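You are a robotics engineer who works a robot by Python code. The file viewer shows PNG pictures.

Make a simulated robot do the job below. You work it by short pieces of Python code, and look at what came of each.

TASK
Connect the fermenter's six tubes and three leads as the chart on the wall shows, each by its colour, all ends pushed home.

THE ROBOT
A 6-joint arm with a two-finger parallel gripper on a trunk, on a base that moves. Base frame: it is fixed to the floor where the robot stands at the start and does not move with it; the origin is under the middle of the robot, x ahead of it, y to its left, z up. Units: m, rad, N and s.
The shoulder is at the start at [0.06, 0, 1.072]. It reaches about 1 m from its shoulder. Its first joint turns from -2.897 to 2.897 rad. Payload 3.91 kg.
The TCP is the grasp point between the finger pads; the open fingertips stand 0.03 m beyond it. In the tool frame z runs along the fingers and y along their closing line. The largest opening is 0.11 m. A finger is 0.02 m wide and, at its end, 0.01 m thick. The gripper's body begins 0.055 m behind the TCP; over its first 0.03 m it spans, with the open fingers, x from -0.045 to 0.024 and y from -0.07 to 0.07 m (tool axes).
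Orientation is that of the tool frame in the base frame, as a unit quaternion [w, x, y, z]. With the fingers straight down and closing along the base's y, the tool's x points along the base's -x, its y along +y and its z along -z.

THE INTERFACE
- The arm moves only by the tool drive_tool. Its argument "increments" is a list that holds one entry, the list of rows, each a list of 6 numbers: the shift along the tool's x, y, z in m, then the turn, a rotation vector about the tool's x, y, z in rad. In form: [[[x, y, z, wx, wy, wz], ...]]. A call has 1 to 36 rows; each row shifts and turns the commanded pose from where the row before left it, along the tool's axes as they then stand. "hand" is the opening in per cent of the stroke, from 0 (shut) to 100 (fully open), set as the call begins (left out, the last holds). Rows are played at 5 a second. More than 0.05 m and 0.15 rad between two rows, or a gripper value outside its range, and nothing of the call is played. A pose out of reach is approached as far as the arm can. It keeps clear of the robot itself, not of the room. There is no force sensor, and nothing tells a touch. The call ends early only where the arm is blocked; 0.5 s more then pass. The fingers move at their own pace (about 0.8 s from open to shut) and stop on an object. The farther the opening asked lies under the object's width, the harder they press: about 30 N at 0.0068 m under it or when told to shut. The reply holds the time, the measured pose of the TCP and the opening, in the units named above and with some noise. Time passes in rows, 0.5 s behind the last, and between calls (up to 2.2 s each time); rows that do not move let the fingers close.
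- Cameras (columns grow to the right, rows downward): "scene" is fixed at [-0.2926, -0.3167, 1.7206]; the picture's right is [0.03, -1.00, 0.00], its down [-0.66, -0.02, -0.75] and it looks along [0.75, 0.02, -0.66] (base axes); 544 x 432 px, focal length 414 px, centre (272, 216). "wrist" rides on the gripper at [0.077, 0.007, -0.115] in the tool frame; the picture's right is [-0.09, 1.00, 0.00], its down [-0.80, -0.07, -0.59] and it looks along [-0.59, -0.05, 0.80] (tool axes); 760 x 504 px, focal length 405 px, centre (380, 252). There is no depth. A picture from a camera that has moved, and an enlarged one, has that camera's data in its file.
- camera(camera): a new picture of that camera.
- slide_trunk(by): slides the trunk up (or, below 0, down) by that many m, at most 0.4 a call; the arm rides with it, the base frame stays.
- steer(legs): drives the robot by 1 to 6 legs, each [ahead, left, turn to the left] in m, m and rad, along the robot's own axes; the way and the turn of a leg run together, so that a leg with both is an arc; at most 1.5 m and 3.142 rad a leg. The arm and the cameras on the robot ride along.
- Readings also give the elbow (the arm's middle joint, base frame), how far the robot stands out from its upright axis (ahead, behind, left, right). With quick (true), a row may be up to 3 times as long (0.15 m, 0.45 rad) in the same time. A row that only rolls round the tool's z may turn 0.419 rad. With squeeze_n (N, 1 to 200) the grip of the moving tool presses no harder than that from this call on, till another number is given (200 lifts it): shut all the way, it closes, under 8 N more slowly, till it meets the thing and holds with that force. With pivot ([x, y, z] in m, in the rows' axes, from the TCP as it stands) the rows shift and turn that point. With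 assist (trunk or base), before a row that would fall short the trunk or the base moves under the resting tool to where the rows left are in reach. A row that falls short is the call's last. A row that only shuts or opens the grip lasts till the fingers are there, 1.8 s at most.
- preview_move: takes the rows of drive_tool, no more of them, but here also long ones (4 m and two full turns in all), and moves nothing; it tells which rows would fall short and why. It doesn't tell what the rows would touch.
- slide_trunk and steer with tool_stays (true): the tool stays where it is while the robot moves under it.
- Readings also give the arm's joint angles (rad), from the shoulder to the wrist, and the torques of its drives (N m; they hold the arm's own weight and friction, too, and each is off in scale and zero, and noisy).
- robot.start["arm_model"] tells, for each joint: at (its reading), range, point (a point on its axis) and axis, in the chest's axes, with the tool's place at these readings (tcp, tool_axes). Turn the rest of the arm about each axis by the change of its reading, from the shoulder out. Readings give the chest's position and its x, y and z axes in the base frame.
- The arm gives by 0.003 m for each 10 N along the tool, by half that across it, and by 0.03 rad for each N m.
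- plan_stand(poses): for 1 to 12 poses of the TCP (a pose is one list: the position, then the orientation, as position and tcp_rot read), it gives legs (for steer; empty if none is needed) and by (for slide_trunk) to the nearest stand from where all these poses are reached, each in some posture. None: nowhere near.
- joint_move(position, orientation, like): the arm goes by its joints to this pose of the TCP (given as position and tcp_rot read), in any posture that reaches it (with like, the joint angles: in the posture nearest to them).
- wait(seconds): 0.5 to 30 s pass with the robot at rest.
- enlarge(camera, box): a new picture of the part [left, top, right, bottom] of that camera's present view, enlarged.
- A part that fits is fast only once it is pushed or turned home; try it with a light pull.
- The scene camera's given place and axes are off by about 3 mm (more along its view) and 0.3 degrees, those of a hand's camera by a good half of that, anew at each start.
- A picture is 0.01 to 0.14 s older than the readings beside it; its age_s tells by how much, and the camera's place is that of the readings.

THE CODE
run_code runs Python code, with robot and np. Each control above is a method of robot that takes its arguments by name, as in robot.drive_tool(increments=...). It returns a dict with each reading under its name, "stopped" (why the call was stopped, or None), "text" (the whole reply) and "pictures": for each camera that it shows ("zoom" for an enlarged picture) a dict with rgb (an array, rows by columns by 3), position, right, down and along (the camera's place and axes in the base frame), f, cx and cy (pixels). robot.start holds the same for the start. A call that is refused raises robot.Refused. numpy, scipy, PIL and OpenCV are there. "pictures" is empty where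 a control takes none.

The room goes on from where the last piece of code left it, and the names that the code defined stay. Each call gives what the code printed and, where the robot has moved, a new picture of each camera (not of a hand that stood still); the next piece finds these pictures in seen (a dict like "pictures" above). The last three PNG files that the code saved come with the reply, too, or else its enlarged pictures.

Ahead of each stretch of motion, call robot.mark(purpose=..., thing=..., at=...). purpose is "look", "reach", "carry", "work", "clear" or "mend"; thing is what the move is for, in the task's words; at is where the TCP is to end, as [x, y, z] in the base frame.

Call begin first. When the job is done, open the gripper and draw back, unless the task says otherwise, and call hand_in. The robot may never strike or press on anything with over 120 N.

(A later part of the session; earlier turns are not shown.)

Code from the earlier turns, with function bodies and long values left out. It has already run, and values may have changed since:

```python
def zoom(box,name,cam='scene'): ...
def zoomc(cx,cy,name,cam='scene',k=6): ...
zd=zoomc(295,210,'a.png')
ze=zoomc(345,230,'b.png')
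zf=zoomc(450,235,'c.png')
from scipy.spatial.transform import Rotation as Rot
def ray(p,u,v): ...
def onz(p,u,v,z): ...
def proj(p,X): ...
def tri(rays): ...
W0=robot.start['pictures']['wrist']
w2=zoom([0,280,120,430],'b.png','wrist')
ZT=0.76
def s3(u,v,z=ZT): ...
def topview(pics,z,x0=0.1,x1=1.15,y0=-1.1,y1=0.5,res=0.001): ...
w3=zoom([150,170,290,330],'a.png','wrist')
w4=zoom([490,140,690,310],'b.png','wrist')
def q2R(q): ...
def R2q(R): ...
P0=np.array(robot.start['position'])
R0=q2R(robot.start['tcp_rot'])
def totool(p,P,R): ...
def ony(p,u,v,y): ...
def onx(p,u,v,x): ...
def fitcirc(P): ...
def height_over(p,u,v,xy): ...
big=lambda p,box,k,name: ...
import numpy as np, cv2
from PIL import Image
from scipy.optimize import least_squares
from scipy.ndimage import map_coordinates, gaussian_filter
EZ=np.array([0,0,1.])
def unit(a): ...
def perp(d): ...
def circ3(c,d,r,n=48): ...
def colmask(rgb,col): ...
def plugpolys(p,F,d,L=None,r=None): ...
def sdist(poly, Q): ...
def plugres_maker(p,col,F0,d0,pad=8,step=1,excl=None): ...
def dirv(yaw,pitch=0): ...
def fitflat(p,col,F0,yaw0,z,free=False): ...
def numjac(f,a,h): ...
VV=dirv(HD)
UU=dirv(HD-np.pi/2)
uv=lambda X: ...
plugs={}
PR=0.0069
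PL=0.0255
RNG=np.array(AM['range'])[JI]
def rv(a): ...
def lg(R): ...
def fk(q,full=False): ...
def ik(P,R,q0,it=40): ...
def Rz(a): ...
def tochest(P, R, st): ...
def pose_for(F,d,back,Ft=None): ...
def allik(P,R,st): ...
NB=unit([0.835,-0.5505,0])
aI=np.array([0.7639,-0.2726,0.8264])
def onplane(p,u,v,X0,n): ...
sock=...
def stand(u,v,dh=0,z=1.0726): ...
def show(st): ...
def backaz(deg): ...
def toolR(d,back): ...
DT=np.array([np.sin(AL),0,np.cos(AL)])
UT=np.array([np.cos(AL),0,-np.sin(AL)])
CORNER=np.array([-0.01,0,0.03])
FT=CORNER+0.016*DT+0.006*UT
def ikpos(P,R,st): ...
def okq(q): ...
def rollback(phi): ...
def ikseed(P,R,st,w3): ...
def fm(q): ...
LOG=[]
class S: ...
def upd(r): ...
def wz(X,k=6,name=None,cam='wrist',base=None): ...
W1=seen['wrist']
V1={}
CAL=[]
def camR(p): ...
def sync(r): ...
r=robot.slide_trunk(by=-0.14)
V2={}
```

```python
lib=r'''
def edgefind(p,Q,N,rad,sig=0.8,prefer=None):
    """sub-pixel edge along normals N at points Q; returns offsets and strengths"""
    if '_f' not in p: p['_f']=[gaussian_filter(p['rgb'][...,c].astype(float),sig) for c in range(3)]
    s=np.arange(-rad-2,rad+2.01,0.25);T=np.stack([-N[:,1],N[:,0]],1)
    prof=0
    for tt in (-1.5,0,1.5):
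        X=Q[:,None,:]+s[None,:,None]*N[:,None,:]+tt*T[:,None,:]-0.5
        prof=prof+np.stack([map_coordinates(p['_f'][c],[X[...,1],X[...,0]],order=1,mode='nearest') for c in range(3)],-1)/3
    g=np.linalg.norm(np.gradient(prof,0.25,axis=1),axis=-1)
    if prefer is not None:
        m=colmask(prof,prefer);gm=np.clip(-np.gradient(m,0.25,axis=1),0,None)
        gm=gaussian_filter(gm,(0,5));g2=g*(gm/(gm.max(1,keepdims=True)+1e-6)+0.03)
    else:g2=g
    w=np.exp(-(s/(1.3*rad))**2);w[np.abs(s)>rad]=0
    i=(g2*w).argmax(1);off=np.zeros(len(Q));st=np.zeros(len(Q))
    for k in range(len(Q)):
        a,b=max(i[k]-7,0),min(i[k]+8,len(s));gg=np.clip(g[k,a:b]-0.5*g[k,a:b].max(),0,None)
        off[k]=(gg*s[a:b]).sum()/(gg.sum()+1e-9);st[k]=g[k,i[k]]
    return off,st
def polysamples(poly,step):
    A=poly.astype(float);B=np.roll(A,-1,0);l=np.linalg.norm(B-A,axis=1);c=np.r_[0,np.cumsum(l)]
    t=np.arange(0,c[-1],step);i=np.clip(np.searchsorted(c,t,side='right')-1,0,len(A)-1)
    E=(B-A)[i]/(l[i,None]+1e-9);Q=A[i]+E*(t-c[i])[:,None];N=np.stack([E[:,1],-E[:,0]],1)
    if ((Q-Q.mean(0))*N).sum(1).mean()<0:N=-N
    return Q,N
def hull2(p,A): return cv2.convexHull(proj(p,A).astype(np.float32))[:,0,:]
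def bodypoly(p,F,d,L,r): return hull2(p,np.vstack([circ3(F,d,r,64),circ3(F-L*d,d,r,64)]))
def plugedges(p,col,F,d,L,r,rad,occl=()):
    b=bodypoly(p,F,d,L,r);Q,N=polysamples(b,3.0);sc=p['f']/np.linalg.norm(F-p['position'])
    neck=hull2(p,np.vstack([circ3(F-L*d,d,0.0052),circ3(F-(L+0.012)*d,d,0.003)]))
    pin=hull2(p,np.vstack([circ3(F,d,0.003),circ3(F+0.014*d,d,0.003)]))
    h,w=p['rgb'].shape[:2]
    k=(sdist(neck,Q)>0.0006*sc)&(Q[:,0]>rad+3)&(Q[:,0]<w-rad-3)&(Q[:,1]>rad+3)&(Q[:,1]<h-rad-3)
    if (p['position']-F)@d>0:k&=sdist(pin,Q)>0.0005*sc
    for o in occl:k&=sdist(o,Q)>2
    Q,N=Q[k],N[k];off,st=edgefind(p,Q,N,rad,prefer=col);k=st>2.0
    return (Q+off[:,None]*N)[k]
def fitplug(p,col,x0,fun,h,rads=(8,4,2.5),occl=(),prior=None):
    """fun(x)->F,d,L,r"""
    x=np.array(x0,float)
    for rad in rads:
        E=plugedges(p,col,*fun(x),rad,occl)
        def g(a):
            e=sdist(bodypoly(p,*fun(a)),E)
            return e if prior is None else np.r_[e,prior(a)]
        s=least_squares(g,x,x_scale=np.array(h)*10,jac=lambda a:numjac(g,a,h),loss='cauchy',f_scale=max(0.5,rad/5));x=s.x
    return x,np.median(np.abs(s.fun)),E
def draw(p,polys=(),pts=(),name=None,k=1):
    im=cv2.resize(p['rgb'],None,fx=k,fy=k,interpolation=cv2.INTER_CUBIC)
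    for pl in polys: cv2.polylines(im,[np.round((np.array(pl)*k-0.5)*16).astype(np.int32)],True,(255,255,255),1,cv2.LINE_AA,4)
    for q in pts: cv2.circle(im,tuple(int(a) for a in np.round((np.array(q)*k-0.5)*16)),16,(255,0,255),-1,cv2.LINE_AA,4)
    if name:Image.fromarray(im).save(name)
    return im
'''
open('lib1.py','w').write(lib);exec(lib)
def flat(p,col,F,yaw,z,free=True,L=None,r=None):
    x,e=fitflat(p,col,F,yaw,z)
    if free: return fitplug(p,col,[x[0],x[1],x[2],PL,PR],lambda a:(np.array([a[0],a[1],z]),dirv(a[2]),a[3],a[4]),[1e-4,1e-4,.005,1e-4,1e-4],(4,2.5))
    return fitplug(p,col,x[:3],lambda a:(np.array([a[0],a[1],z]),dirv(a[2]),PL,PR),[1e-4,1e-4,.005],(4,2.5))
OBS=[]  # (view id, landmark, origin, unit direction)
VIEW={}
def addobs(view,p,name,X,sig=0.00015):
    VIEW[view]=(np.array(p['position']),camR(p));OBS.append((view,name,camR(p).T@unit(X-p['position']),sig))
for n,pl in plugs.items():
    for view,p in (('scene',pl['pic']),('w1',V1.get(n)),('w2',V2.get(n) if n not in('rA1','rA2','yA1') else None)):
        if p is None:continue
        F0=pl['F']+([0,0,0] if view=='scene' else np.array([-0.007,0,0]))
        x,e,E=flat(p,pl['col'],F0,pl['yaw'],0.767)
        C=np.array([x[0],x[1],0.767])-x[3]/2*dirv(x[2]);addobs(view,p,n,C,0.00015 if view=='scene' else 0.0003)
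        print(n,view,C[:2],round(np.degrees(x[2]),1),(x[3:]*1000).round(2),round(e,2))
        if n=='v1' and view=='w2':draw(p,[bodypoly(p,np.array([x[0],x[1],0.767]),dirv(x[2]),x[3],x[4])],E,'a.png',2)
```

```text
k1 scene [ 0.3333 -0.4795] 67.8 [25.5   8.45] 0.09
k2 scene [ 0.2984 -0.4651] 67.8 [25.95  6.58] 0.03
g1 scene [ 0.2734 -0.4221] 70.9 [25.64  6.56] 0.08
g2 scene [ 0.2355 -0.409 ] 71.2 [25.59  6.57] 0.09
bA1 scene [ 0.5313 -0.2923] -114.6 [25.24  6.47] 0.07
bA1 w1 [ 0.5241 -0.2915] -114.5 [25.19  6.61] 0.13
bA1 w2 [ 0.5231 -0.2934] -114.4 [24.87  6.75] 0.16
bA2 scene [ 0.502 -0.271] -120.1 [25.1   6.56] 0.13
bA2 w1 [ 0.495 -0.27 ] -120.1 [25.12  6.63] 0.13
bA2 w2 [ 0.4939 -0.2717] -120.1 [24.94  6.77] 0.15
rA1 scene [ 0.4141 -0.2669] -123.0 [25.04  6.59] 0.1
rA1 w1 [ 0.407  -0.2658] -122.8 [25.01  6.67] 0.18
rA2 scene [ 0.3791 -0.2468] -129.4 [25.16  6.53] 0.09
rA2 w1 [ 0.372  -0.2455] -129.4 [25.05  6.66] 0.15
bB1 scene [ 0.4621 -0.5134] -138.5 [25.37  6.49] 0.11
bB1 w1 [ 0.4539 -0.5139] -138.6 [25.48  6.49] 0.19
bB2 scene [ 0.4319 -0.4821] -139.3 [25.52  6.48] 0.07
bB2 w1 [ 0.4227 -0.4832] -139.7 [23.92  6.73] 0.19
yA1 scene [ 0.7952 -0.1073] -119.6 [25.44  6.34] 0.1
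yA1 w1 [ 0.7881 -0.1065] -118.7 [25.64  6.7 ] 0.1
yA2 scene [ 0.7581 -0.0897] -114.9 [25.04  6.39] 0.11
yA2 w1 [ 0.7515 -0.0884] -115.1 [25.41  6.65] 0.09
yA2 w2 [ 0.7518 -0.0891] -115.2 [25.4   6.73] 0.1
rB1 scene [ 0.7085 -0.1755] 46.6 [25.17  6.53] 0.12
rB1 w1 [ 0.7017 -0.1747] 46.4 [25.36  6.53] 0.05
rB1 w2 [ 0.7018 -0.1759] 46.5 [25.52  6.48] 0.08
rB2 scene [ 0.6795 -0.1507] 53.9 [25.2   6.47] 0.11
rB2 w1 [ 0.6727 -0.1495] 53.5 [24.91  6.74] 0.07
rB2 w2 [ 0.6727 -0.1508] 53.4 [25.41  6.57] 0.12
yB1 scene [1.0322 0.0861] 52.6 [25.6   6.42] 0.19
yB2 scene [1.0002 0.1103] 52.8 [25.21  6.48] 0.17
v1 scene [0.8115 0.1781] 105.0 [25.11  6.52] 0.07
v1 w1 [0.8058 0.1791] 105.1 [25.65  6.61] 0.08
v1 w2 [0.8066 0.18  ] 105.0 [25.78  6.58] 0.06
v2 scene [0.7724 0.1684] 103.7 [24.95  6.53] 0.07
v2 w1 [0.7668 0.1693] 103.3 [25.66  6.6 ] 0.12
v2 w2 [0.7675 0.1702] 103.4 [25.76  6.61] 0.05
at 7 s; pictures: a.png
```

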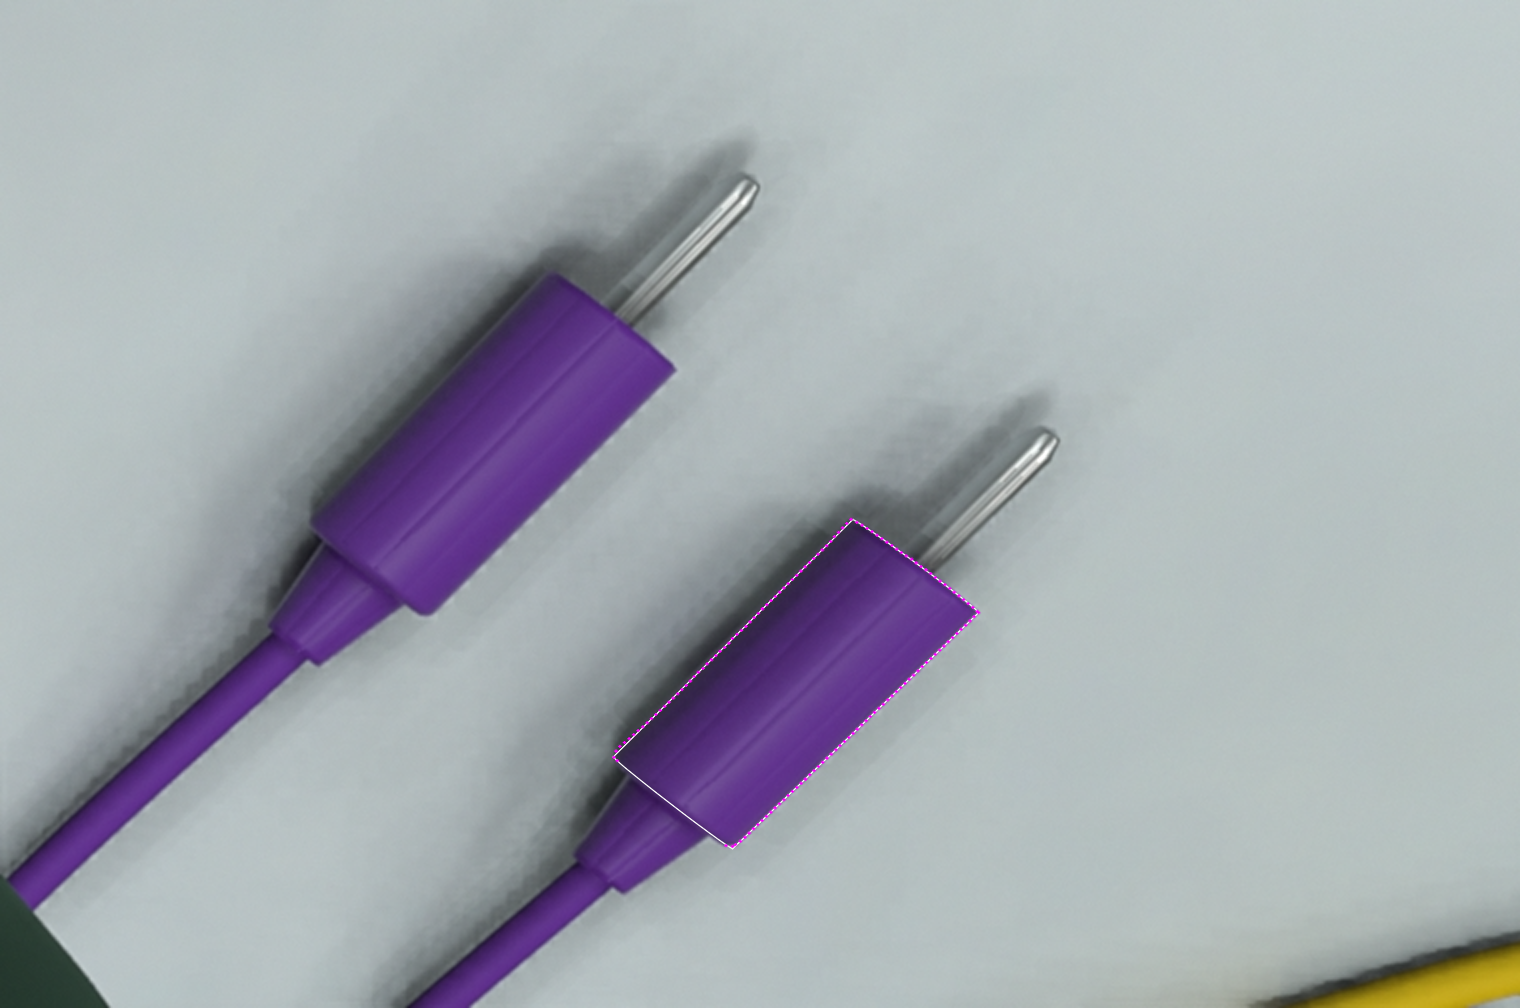

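```python
PR=0.0065;PL=0.0257
SCOL=dict(aI='red',aO='red',bI='blue',bO='blue',fI='yellow',fO='yellow',pH='black',TE='green',OX='violet',vA='red',vB='blue',vF='yellow',vO='violet',vP='black',vT='green',fA='red',fB='blue',fF='yellow')
def snorm(n): return -EZ if n[0]=='v' or n in('fA','fB','fF') else NB
def fitdisc(p,X0,nrm,r0,col,occl=(),rads=(10,4,2.5),coarse=True,fixr=False):
    """centre on the plane through X0, radius free"""
    a,b=perp(nrm);fun=lambda x:(X0+x[0]*a+x[1]*b,x[2]);x=np.array([0,0,r0]);h,w=p['rgb'].shape[:2]
    if coarse:
        m=(colmask(p['rgb'],col)>0.5).astype(np.uint8);m=cv2.morphologyEx(m,cv2.MORPH_OPEN,np.ones((5,5)))
        n_,lab,st,cen=cv2.connectedComponentsWithStats(m);area=cv2.contourArea(proj(p,circ3(X0,nrm,r0)).astype(np.float32))
        c=[i for i in range(1,n_) if 0.45*area<st[i,4]<1.6*area]
        if c:
            i=min(c,key=lambda i:np.linalg.norm(cen[i]-proj(p,X0)));Y=onplane(p,*(cen[i]+0.5),X0,nrm)-X0
            if np.linalg.norm(Y)<0.02:x[:2]=Y@a,Y@b
    for rad in rads:
        C,r=fun(x);Q,N=polysamples(hull2(p,circ3(C,nrm,r,96)),2.5)
        k=(Q[:,0]>rad+3)&(Q[:,0]<w-rad-3)&(Q[:,1]>rad+3)&(Q[:,1]<h-rad-3)
        for o in occl:k&=sdist(o,Q)>3
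        Q,N=Q[k],N[k];off,stg=edgefind(p,Q,N,rad,prefer=col);E=(Q+off[:,None]*N)[stg>2]
        o=np.array(p['position']);D=p['along']+np.outer((E[:,0]-p['cx'])/p['f'],p['right'])+np.outer((E[:,1]-p['cy'])/p['f'],p['down'])
        Y=o+D*(((X0-o)@nrm)/(D@nrm))[:,None]-X0;Y=np.stack([Y@a,Y@b],1);sc=p['f']/np.linalg.norm(X0-o)
        s=least_squares(lambda x:(np.linalg.norm(Y-x[:2],axis=1)-(r0 if fixr else x[2]))*sc,x,x_scale=1e-3,loss='cauchy',f_scale=max(0.5,rad/5));x=s.x
    return fun(x)[0],x[2],np.median(np.abs(s.fun)),E
for n in sock:
    if n in('fA','fB','fF'):continue
    p=zf if n[0]=='v' else (ze if n in('pH','TE','OX') else zd)
    C,r_,e,E=fitdisc(p,sock[n],snorm(n),0.0125,SCOL[n],rads=(6,4,2.5));sock[n]=C;addobs('scene',p,n,C,0.0001);print(n,C,round(r_*1000,2),round(e,2))
addobs('w0',w2,'aI',onplane(w2,84.5,346.5,aI,NB),0.0003)
def ba(verbose=True):
    views=list(VIEW);lms=sorted({o[1] for o in OBS});iv={v:i for i,v in enumerate(views)};il={l:i for i,l in enumerate(lms)}
    X0=np.array([sock[l] if l in sock else plugs[l.split('#')[0]]['F'] for l in lms]);nv=len(views)
    ov=np.array([iv[o[0]] for o in OBS]);ol=np.array([il[o[1]] for o in OBS]);od=np.array([o[2] for o in OBS]);osg=np.array([o[3] for o in OBS])
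    isw=np.array([v!='scene' for v in views]);VP=np.array([VIEW[v][0] for v in views]);VR=np.array([VIEW[v][1] for v in views])
    ip=[il[l] for l in lms if l not in sock];ib=[il[l] for l in ('aI','aO','bI','bO','fI','fO','pH','TE','OX')];irow=[il[l] for l in ('aI','aO','bI','bO','fI','fO','OX')];ivs=[il[l] for l in lms if l[0]=='v' and l in sock]
    def un(x):
        m=x[:6];g=x[6:11];V=x[11:11+6*nv].reshape(-1,6);X=X0+x[11+6*nv:].reshape(-1,3)
        T=V+isw[:,None]*m;P=VP+np.einsum('nij,nj->ni',VR,T[:,:3]);R=VR@Rot.from_rotvec(T[:,3:]).as_matrix()
        return m,g,V,X,P,R
    def f(x):
        m,g,V,X,P,R=un(x);D=np.einsum('nji,nj->ni',R[ov],X[ol]-P[ov]);D/=np.linalg.norm(D,axis=1)[:,None]
        nb=dirv(np.arctan2(NB0[1],NB0[0])+g[1])
        sv=np.where(isw[:,None],[.0012]*3+[.0015]*3,[.003,.003,.005]+[.005]*3)
        return np.r_[((D-od)/osg[:,None]).ravel(),m/np.array([.0017]*3+[.003]*3),(V/sv).ravel(),(X[ip,2]-0.767-g[0])/0.0003,((X[ib]-aI)@nb-g[2])/0.0001,(X[irow,2]-0.8264-g[3])/0.0001,(X[ivs,2]-0.958-g[4])/0.0001,(g[4]-g[0])/0.004]
    s=least_squares(f,np.zeros(11+6*nv+3*len(lms)),x_scale=1e-3,loss='soft_l1',f_scale=2.0)
    m,g,V,X,P,R=un(s.x);sd=np.sqrt(np.diag(np.linalg.inv(s.jac.T@s.jac)))
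    if verbose:
        print('mount',m*1000,sd[:6]*1000);print('plug z',0.767+g[0],sd[6],'row z',0.8264+g[3],'lid z',0.958+g[4],sd[10],'rms',np.sqrt(np.mean(s.fun[:3*len(OBS)]**2)))
        for v in views:print(v,V[iv[v]]*1000)
    return dict(m=m,g=g,V={v:V[iv[v]] for v in views},X={l:X[il[l]] for l in lms},nb=dirv(np.arctan2(NB0[1],NB0[0])+g[1]))
NB0=NB.copy()
OBS[:]=[o for o in OBS if not(o[1] in('k1','k2') or (o[0]=='w1' and o[1]=='bB2'))]
B=ba();print(B['nb'])
for l in B['X']:
    if l in sock:print(l,B['X'][l])
print([np.linalg.norm(B['X'][a]-B['X'][b]) for a,b in(('aI','aO'),('aI','bI'),('aI','fI'),('OX','pH'),('vA','vF'),('vO','vT'),('vB','vP'))])
```

```text
aI [ 0.7639 -0.2726  0.8264] 12.04 0.06
aO [ 0.7386 -0.3109  0.8264] 12.04 0.08
bI [ 0.7116 -0.3519  0.8264] 12.06 0.08
bO [ 0.6863 -0.3903  0.8265] 12.06 0.05
fI [ 0.6594 -0.431   0.8264] 12.05 0.03
fO [ 0.6341 -0.4694  0.8265] 12.06 0.04
pH [ 0.5782 -0.5542  0.9363] 12.1 0.05
TE [ 0.5781 -0.5544  0.8814] 12.13 0.07
OX [ 0.578  -0.5545  0.8265] 12.07 0.07
vA [ 0.5683 -0.7193  0.958 ] 12.93 0.05
vB [ 0.5217 -0.7517  0.958 ] 12.9 0.03
vF [ 0.498  -0.8032  0.958 ] 12.92 0.03
vO [ 0.6149 -0.7648  0.958 ] 12.87 0.04
vP [ 0.5944 -0.8127  0.958 ] 12.87 0.04
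vT [ 0.5511 -0.8412  0.958 ] 12.89 0.04
mount [-0.2775  0.2651  0.198   0.9514  3.1793  0.1451] [1.6468 1.6006 1.6374 1.9657 1.943  1.9876]
plug z 0.7696824826143366 0.002729634637729289 row z 0.8245951321364391 lid z 0.9606824826143365 0.00484261347367027 rms 0.14833454890783865
scene [-2.1787 -0.0863  0.2553 -2.1851 -1.3855  2.4779]
w1 [-0.5384  0.4574 -0.7762  0.2015  0.6633  0.2548]
w2 [ 0.4196 -0.045   0.8153 -0.2874  0.0209 -0.4928]
w0 [-0.0258 -0.2744  0.0651  0.3218  0.0338  0.2697]
[ 0.8342 -0.5514  0.    ]
OX [ 0.5753 -0.5502  0.8246]
TE [ 0.5753 -0.5502  0.8796]
aI [ 0.7614 -0.2686  0.8246]
aO [ 0.7361 -0.3069  0.8246]
bI [ 0.709  -0.3478  0.8246]
bO [ 0.6837 -0.3862  0.8246]
fI [ 0.6568 -0.4269  0.8246]
fO [ 0.6314 -0.4652  0.8246]
pH [ 0.5753 -0.5501  0.9346]
vA [ 0.5599 -0.7125  0.9607]
vB [ 0.5138 -0.7446  0.9607]
vF [ 0.4901 -0.7957  0.9607]
vO [ 0.606  -0.7575  0.9607]
vP [ 0.5855 -0.805   0.9607]
vT [ 0.5425 -0.8332  0.9607]
[np.float64(0.04590353339606729), np.float64(0.09493415386538469), np.float64(0.18970115787696876), np.float64(0.1100136555909198), np.float64(0.10863170241568178), np.float64(0.09875223204004813), np.float64(0.09375610764358375)]
at 7 s; pictures: none, as the robot has not moved
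```

```python
lib=r'''
from scipy.spatial.transform import Slerp, RotationSpline
from scipy.special import comb
def bez(C,s):
    C=np.array(C,float);n=len(C)-1
    return sum(np.outer(comb(n,i)*s**i*(1-s)**(n-i),C[i]) for i in range(n+1))
def sstep(t): t=np.clip(t,0,1);return t*t*(3-2*t)
def curve(ctrl,Rs,win=(0,1),ref=None,n=240):
    """Bezier for the tool point ref through ctrl; orientation through Rs within the window"""
    ref=FT if ref is None else ref;s=np.linspace(0,1,n);X=bez(ctrl,s);t=sstep((s-win[0])/(win[1]-win[0]))
    t=0.5*t+0.5*np.clip((s-win[0])/(win[1]-win[0]),0,1)
    rr=Rot.from_matrix(np.array(Rs))
    if len(Rs)==2:R=Slerp([0,1],rr)(t).as_matrix()
    else:
        a=np.r_[0,np.cumsum((rr[:-1].inv()*rr[1:]).magnitude()+1e-3)];R=RotationSpline(a/a[-1],rr)(t).as_matrix()
    return X-R@ref,R
def retime(P,R,v=0.04,w=0.13,acc=0.35):
    dl=np.linalg.norm(np.diff(P,axis=0),axis=1);rr=Rot.from_matrix(R);da=(rr[:-1].inv()*rr[1:]).magnitude()
    c=np.r_[0,np.cumsum(np.maximum(dl/v,da/w)+1e-9)];T=c[-1]
    n=1
    while True:
        i=np.arange(n);sp=np.minimum(1,acc*np.minimum(i+1,(n-i)*0.85))
        if sp.sum()>=T:break
        n+=1
    t=np.cumsum(sp)/sp.sum()*T;t[-1]=T
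    return np.stack([np.interp(t,c,P[:,k]) for k in range(3)],1),Slerp(c,rr)(t).as_matrix()
def torows(P0,R0,P,R):
    rows=[]
    for p,r in zip(P,R):
        rows.append([float(a) for a in np.r_[R0.T@(p-P0),lg(R0.T@r)]]);P0,R0=p,r
    return rows
def handpts(w):
    A=[]
    for y in (-1,1):
        for x in (-.01,.01):
            A+=[[x,y*(w/2+.01),.03,0],[x,y*w/2,.03,0],[x,y*(w/2+.015),0,0],[x,y*(w/2+.015),-.04,0]]
    for y in np.linspace(-.07,.07,5):
        for x in (-.045,.024):A+=[[x,y,-.055,0],[x,y,-.085,0]]
    A+=[[0,0,z,0.05] for z in (-.11,-.14,-.17,-.205)]+[[0.077,0.007,-0.115,0.022]]
    return np.array(A)
def dist_world(X):
    """distances of points to the obstacles"""
    U=np.stack([X@UU,X@VV,X[:,2]],1);out={}
    def box(Q,lo,hi):
        q=np.maximum(np.array(lo)-Q,Q-np.array(hi));return np.linalg.norm(np.maximum(q,0),axis=1)+np.minimum(q.max(1),0)
    def cyl(c,r,z):
        q=np.stack([np.linalg.norm(X[:,:2]-c[:2],axis=1)-r,X[:,2]-z],1);return np.linalg.norm(np.maximum(q,0),axis=1)+np.minimum(q.max(1),0)
    out['table']=box(U,[-0.81,0.40,ZT-0.035],[0.52,1.07,ZT]);out['wall']=1.07-U[:,1];out['rwall']=0.56-U[:,0]
    tb=np.cross(NB,EZ);Y=X-sock['aI'];Bq=np.stack([Y@tb,Y@NB,X[:,2]],1)
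    out['unit']=box(Bq,[-0.025,0,0.7],[0.375,0.2,1.0]);out['pumps']=box(Bq,[-0.012,-0.018,0.868],[0.248,0.0,0.94])
    for n in('fA','fB','fF'):out[n]=np.minimum(cyl(sock[n],0.051,0.935),cyl(sock[n],0.027,sock[n][2]))
    out['vessel']=cyl((sock['vB']+sock['vP'])/2,0.097,sock['vB'][2])
    out['linen']=box(U,[-2,0.3,0.7],[-0.84,1.07,0.84])
    return out
def check(P,R,w=None,q0=None,verbose=True):
    q=(S.q if q0 is None else q0).copy();H=handpts(S.w if w is None else w);best={};Q=[]
    for i,(p,r) in enumerate(zip(P,R)):
        q,e=ik(S.cR.T@(p-S.cp),S.cR.T@r,q,25);Q.append(q)
        if e>1e-3:print('row',i,'unreached',round(e,4))
        _,_,pts,axs=fk(q,True);pts=pts@S.cR.T+S.cp;axs=axs@S.cR.T
        fa=pts[4]-axs[4]*((pts[4]-pts[3])@axs[4])
        arm=[np.r_[pts[1]+(pts[2]-pts[1])*t,0.07] for t in np.linspace(0,1,6)]+[np.r_[pts[2]+(fa-pts[2])*t,0.06] for t in np.linspace(0,1,6)]
        A=np.vstack([np.c_[p+H[:,:3]@r.T,H[:,3]],arm])
        for k,d in dist_world(A[:,:3]).items():
            d=d-A[:,3];j=d.argmin()
            if k not in best or d[j]<best[k][0]:best[k]=(d[j],i,'fing' if j<16 else 'body' if j<36 else 'palm' if j<40 else 'cam' if j==40 else 'arm')
    Q=np.array(Q);mg=np.minimum(Q-RNG[:,0],RNG[:,1]-Q).min(0)
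    if verbose:
        print('rows',len(P),'q end',Q[-1].round(2),'margins',mg.round(2),'min|J6| %.2f'%np.abs(Q[:,4]).min(),'max step %.2f'%np.abs(np.diff(np.vstack([S.q if q0 is None else q0,Q]),axis=0)).max())
        print('  near:',{k:(round(v[0]*1000),v[1],v[2]) for k,v in best.items() if v[0]<0.05})
    return Q,mg,best
def sync(r,pred=None,sp=0.003,sr=0.005):
    upd(r);p=robot.camera(camera='wrist')['pictures']['wrist'];S.pic=p
    CAL.append((S.P,S.R,p['position'],camR(p)))
    S.Rc=Rot.from_matrix(np.array([R.T@C for P,R,c,C in CAL])).mean().as_matrix()
    S.c=np.mean([(C@S.Rc.T).T@(c-P) for P,R,c,C in CAL],0)
    Pr,Rr=S.P,S.R;Rk=camR(p)@S.Rc.T;Pk=p['position']-Rk@S.c
    R=Rot.from_matrix([Rr,Rk]).mean().as_matrix();P=(Pr+Pk)/2;S.Pm,S.Rm=P,R
    if pred is not None:
        e=P-pred[0];er=lg(R@pred[1].T)
        print('  t=%.1f w=%.4f'%(r['time'],S.w),'read-pred mm',((Pr-pred[0])*1000).round(1),'cam-pred',((Pk-pred[0])*1000).round(1),'rot mrad',(lg(Rr@pred[1].T)*1000).round(1),(lg(Rk@pred[1].T)*1000).round(1),'q',S.q.round(2))
        if np.linalg.norm(e)<0.007 and not r.get('stopped'):
            S.var=S.var+sp**2;k=S.var/(S.var+0.0009**2);S.var*=1-k;P=pred[0]+k*e
            kr=sr**2/(sr**2+0.0012**2);R=rv(kr*er)@pred[1]
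        else:S.var=0.0009**2
    else:S.var=0.0009**2
    S.P,S.R=P,R
def play(P,R,hand=None,pre=0,post=0,**kw):
    rows=[[0.]*6]*pre+torows(S.P,S.R,P,R)+[[0.]*6]*post
    L=np.linalg.norm(P[-1]-S.P);A=np.linalg.norm(lg(R[-1]@S.R.T))
    if hand is not None:kw['hand']=float(hand/0.11*100)
    for i in range(0,len(rows),36):
        r=robot.drive_tool(increments=[rows[i:i+36]],**kw);kw.pop('hand',None)
        if r.get('stopped'):break
    sync(r,(P[-1],R[-1]),0.0002+0.008*L+0.001*A,0.0005+0.01*L+0.004*A);return r
def Fnow(ref=None): return S.P+S.R@(FT if ref is None else ref)
def plan(ctrl,Rs,win=(0,1),v=0.04,w=0.13,ref=None,wd=None,acc=0.35):
    P,R=retime(*curve([Fnow(ref)]+list(ctrl),[S.R]+list(Rs),win,ref),v,w,acc);check(P,R,wd)
    rows=torows(S.P,S.R,P,R)
    if len(rows)<=36:
        t=robot.preview_move(increments=[rows])['text']
        if t!='every row is in reach':print('  PREVIEW:',t)
    return P,R
'''
open('lib2.py','w').write(lib);exec(lib)
S.var=0.0009**2
ZT=0.7635;NB=B['nb']
for l in B['X']:
    if l in sock:sock[l]=B['X'][l].copy()
for n in('fA','fB','fF'):sock[n]=sock[n]+[-0.004,0.004,0.0]
for n,pl in plugs.items():
    if n in B['X']:pl['F']=B['X'][n]+PL/2*dirv(pl['yaw']);pl['F'][2]=ZT+PR
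    else:pl['F']=pl['F']+[-0.006,0.004,0.002]
FT=CORNER+0.016*DT+0.006*UT
pl=plugs['bB1'];Rg=toolR(dirv(pl['yaw']+np.radians(4)),EZ);Fg=pl['F']+0.05*EZ-0.025*VV
pp=plan([Fg+0.12*EZ-0.08*UU-0.05*VV,Fg],[Rg],(0,0.9),wd=0.03)
check([pl['F']-Rg@FT],[Rg],0.03,check(*pp,verbose=False)[0][-1]);
```

```text
rows 19 q end [-0.15  0.82  1.78 -1.03  1.17 -0.57] margins [1.73 1.24 0.85 1.83 0.52 1.88] min|J6| 1.17 max step 0.16
  near: {'pumps': (44, 17, 'body')}
rows 1 q end [-0.14  0.95  1.71 -1.06  1.14 -0.52] margins [2.72 1.11 0.95 1.8  0.87 2.48] min|J6| 1.14 max step 0.13
  near: {'table': (0, 0, 'fing'), 'unit': (32, 0, 'body'), 'pumps': (18, 0, 'palm')}
at 7 s; pictures: scene, wrist
```

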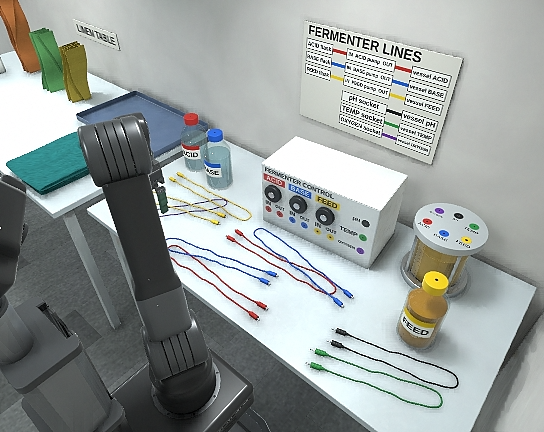

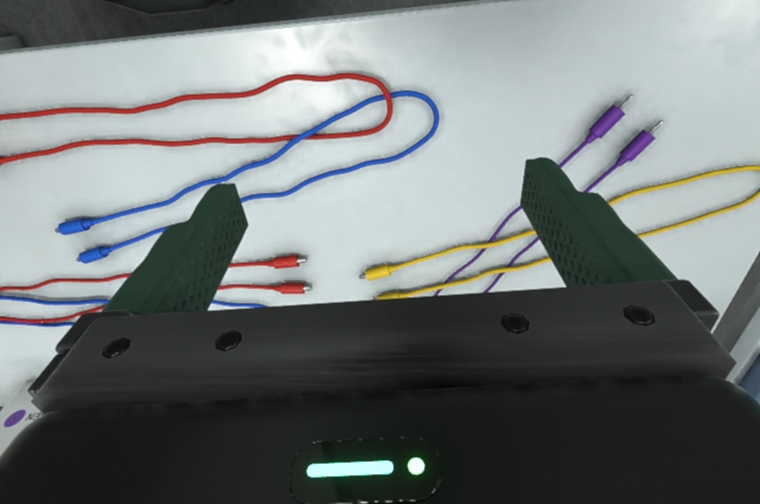

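```python
def mark(purpose,thing,P): robot.mark(purpose=purpose,thing=thing,at=[float(a) for a in P])
mark('reach','blue tube',pl['F']-Rg@FT)
r=play(*pp,hand=0.030)
zs=wz(S.P-0.09*S.R[:,2],3.5,'a.png','scene')
zw=wz((plugs['bB1']['F']+plugs['bB2']['F'])/2-0.01*dirv(pl['yaw']),3,'b.png',base=S.pic)
```

```text
t=11.4 w=0.0300 read-pred mm [-0.8 -1.1 -1.2] cam-pred [-0.2 -0.4 -2.4] rot mrad [-1.2 -4.1 -3. ] [ 0.3 -4.5 -1.9] q [-0.15  0.82  1.79 -1.03  1.17 -0.56]
at 11 s; pictures: scene, wrist, a.png, b.png
```

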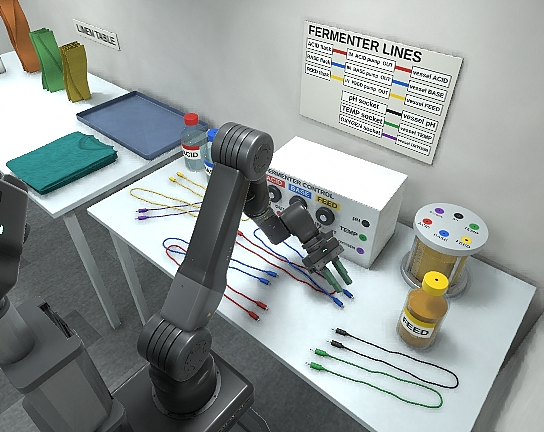

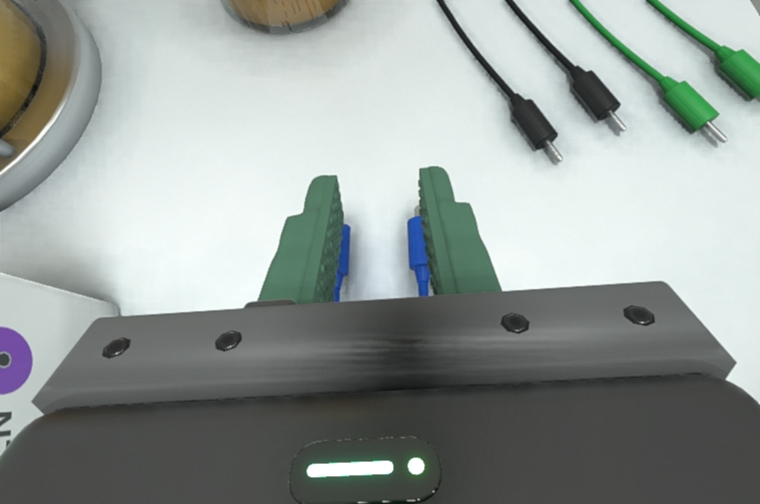

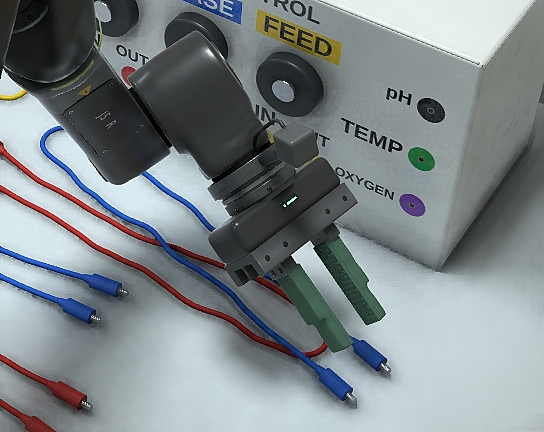

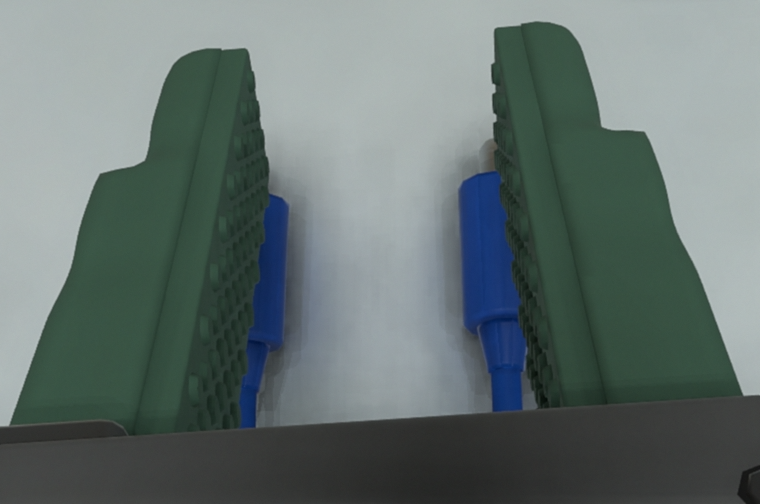

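```python
def tpic(p):
    """the picture with its camera in the tool frame (fixed mounting)"""
    o=dict(p);o['position']=CT.copy();o['right'],o['down'],o['along']=RT[:,0],RT[:,1],RT[:,2];return o
CT=S.c.copy();RT=S.Rc.copy();print(CT,RT.T)
a3,a4,aw=tpic(w3),tpic(w4),tpic(zw)
o,d=ray(a3,428,43);XL,e=tri([(o+[0,0.04,0],d),ray(aw,247.5,49)]);print('L corner',XL,e)
o,d=ray(a4,191,58);XR,e=tri([(o-[0,0.04,0],d),ray(aw,494.5,28)]);print('R corner',XR,e)
print('L back corner',ony(a3,469,172,XL[1]-0.04),'R',ony(a4,172,187,XR[1]+0.04))
print('L edge',ony(a3,342,441,XL[1]-0.04),'R',ony(a4,310,433,XR[1]+0.04))
def fingerpolys(p,w):
    t=tpic(p);out=[]
    for s in(-1,1):
        out.append(hull2(t,np.array([[x,YM+s*(w/2+y),z] for x in(-.0105,.0105) for y,z in((-.0002,.0305),(.011,.0305),(.016,0.002),(.016,-.05),(-.0002,-.05))])))
    out.append(hull2(t,np.array([[x,y,z] for x in(-.045,.0245) for y in(-.07,.07) for z in(-.054,-.07)])))
    return out
YM=(XL[1]+XR[1])/2
for n in('g1','g2','k1','k2','bB1','bB2'):
    pl=plugs[n];z=wz(pl['F']-0.012*dirv(pl['yaw']),6,base=S.pic);oc=fingerpolys(z,0.03)
    fun=lambda a:(np.array([a[0],a[1],ZT+PR]),dirv(a[2]),PL,PR)
    x=[*pl['F'][:2],pl['yaw']]
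    if n[0]!='b':
        x,e=fitflat(z,pl['col'],pl['F'],pl['yaw'],ZT+PR)
    x,e,E=fitplug(z,pl['col'],x[:3],fun,[1e-4,1e-4,.005],(25,12,6,3),oc,prior=lambda a:[(a[2]-pl['yaw'])*300])
    x2,e2,E=fitplug(z,pl['col'],[*x,PL,PR],lambda a:(np.array([a[0],a[1],ZT+PR]),dirv(a[2]),a[3],a[4]),[1e-4,1e-4,.005,1e-4,1e-4],(3,),oc)
    print(n,(x[:2]-pl['F'][:2])*1000,np.degrees(x[2]-pl['yaw']).round(1),round(e,2),x2[3:]*1000)
    if n[0]!='k':addobs('w3',z,n,fun(x)[0]-PL/2*dirv(x[2]),0.0006 if n[0]=='g' else 0.001)
    if n in('g1','k2','bB1'):draw(z,[bodypoly(z,*fun(x))]+oc,E,{'g1':'a','k2':'b','bB1':'c'}[n]+'.png')
B=ba()
```

```text
[ 0.0769  0.0066 -0.1142] [[-0.0875  0.9962 -0.0006]
 [-0.8009 -0.0707 -0.5946]
 [-0.5924 -0.0516  0.804 ]]
L corner [ 0.0096 -0.0159  0.0287] [np.float64(4.640746050714052e-05), np.float64(4.640746050712879e-05)]
R corner [0.0101 0.0158 0.0281] [np.float64(2.3083507560544537e-05), np.float64(2.3083507560556697e-05)]
L back corner [-0.0091 -0.0559  0.0281] R [-0.009   0.0558  0.0287]
L edge [-0.0095 -0.0559 -0.0215] R [-0.0089  0.0558 -0.0219]
g1 [ 2.3489 -2.2164] 0.5 0.2 [25.2345  6.5141]
g2 [ 2.6192 -3.7422] 0.5 0.59 [26.1621  6.5997]
k1 [ 7.0789 -0.995 ] -5.1 1.94 [25.1047  6.6346]
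k2 [ 5.7479 -0.8217] 0.5 0.72 [26.3084  6.4434]
bB1 [ 0.6367 -0.5074] -0.0 0.1 [24.8138 10.46  ]
bB2 [ 0.2018 -1.2989] 2.2 0.15 [25.1757  7.2727]
mount [-0.5201  0.3853 -0.4946  1.9353  4.8715  0.4821] [1.2085 1.1356 1.545  1.8621 1.7193 1.7668]
plug z 0.7687525359031984 0.0019634725097416547 row z 0.8234970974009035 lid z 0.9597525359031983 0.004455920140264094 rms 0.3146983975141823
scene [ 0.1531  1.3019 -1.1128 -1.5227 -3.1762  2.1024]
w1 [-0.6734  0.4664 -0.7679  0.4412  0.5642 -0.6075]
w2 [ 0.4381 -0.4341  1.0126 -0.1672 -0.1593 -1.4454]
w0 [-0.0127 -0.1376  0.0329  0.1617  0.0174  0.1354]
w3 [-0.0261  0.2998 -0.488   0.0294  0.5414  2.4176]
at 11 s; pictures: a.png, b.png, c.png
```

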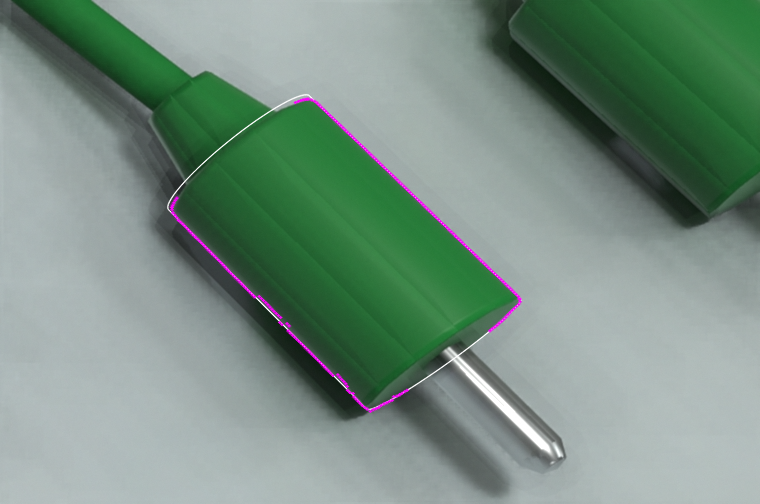

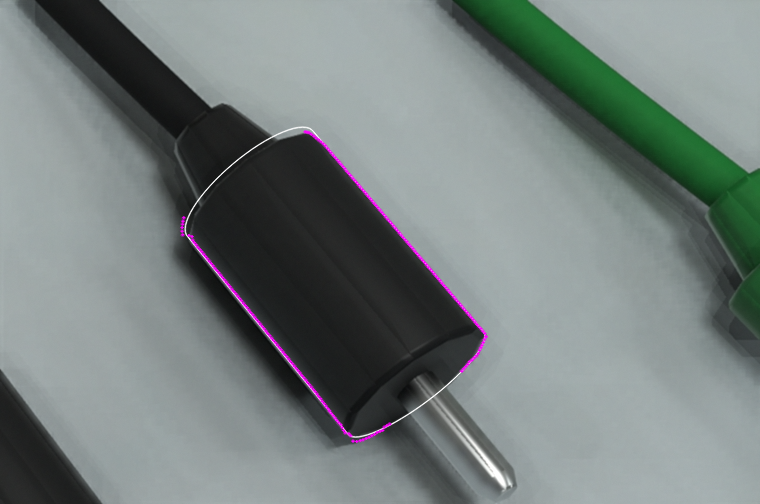

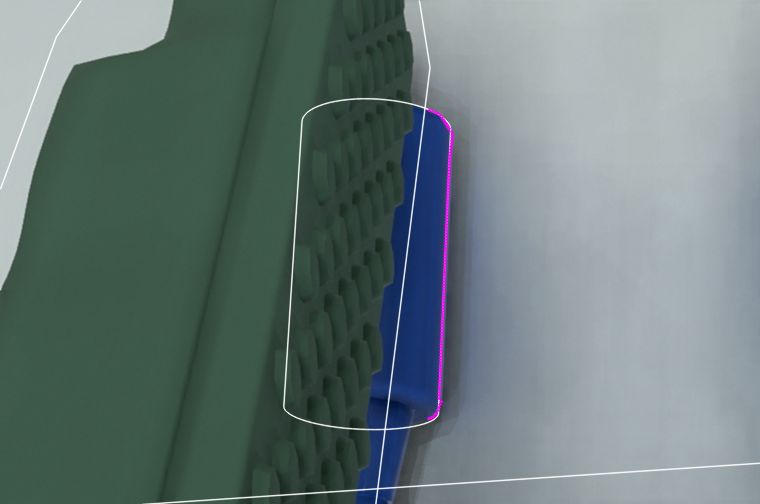

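```python
ZT=0.763;PL=0.0253
pl=plugs['bB1'];Fg=pl['F']+[0.0006,-0.0005,0];Fg[2]=ZT+PR;Rg=toolR(dirv(pl['yaw']+np.radians(1)),EZ)
mark('reach','blue tube',Fg-Rg@FT)
pp=plan([Fg+0.04*EZ,Fg+0.025*EZ,Fg],[Rg],(0,0.6),v=0.025)
r=play(*pp);print(S.P,Fnow(),S.tq)
def inhand(col,w,name=None,k=6,x0=None,tilt=True):
    z=wz(Fnow()-0.006*(S.R@DT),k,base=S.pic);t=tpic(z);oc=fingerpolys(z,w)
    return z,t,oc
z,t,oc=inhand('blue',0.03)
fun=lambda a:(FT+a[0]*DT+a[1]*np.array([0,1,0])+a[2]*UT,rv(UT*a[3])@DT,PL,PR)
x,e,E=fitplug(t,'blue',[0,0,0,0],fun,[1e-4,1e-4,1e-4,.005],(25,12,6,3),oc);print(x*1000,e)
draw(t,[bodypoly(t,*fun(x))],E,'a.png');zs=wz(Fnow(),6,'b.png','scene')
```

```text
rows 5 q end [-0.14  0.96  1.67 -1.01  1.18 -0.53] margins [2.71 1.1  0.89 1.84 0.81 2.43] min|J6| 1.18 max step 0.05
  near: {'table': (0, 4, 'fing'), 'unit': (25, 4, 'palm'), 'pumps': (7, 4, 'palm')}
  t=12.9 w=0.0300 read-pred mm [-0.8 -0.6  0.2] cam-pred [-0.4  0.1 -0.7] rot mrad [3.1 5.  3.9] [1.3 4.8 5.2] q [-0.14  0.96  1.67 -1.02  1.18 -0.53]
[ 0.4725 -0.4938  0.7887] [ 0.4467 -0.5172  0.7694] [ -0.38 -21.77  -4.59  -0.51   0.91   0.09]
[  1.4376  -0.6585  -1.0793 -24.4776] 0.16924360943016836
at 13 s; pictures: scene, wrist, a.png, b.png
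```

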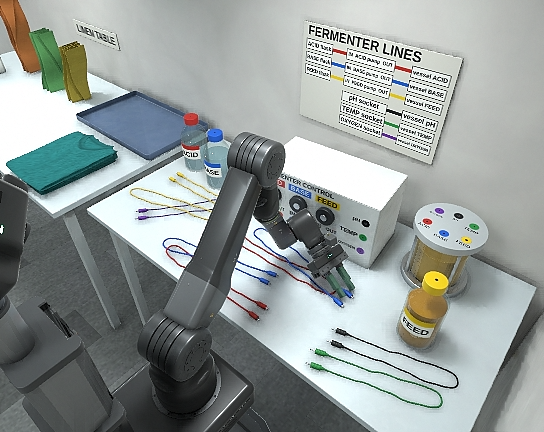

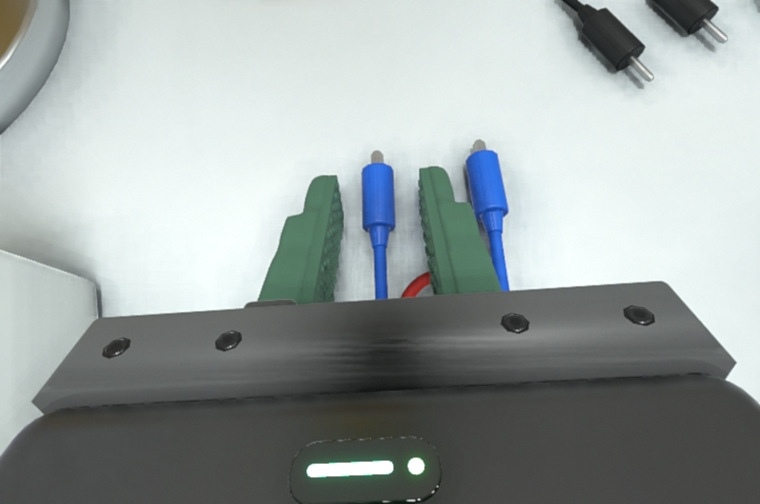

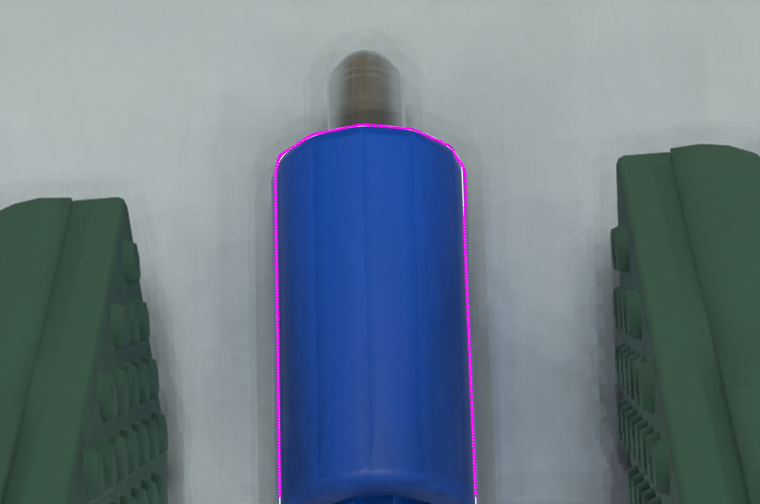

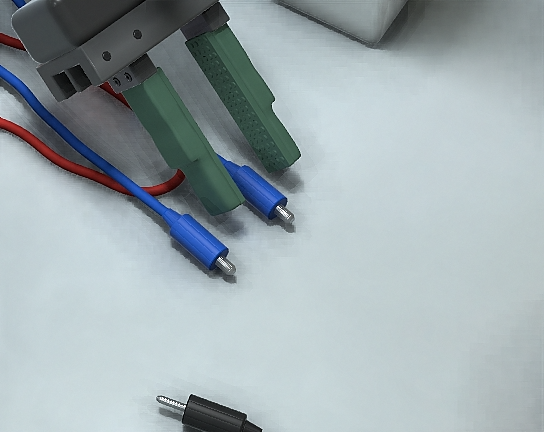

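```python
def grip(w,n=1,**kw):
    r=robot.drive_tool(increments=[[[0.]*6]*n],hand=float(w/0.11*100),**kw);sync(r,(S.P,S.R),0.0002,0.0005);return r
r=grip(0);print(S.tq)
z=wz(Fnow()-0.010*(S.R@DT),5,base=S.pic);t=tpic(z)
x,e,E=fitplug(t,'blue',[0.0014,0,-0.001,0],fun,[1e-4,1e-4,1e-4,.005],(12,6,3),());print(x*1000,e)
draw(t,[],[],'a.png',2);zs=wz(Fnow(),6,None,'scene');big(zs,(170,120,370,280),5,'b.png')
```

```text
t=13.6 w=0.0119 read-pred mm [0.8 0.4 0.6] cam-pred [-0.2  0.8 -0.1] rot mrad [1. 5. 6.] [0.8 3.4 3.3] q [-0.14  0.96  1.68 -1.02  1.18 -0.53]
[ -0.08 -21.64  -4.2   -0.6    0.82   0.18]
[  7.1956  -0.7126 -10.6922  -3.5918] 0.6153408428431391
at 14 s; pictures: scene, wrist, a.png, b.png
```

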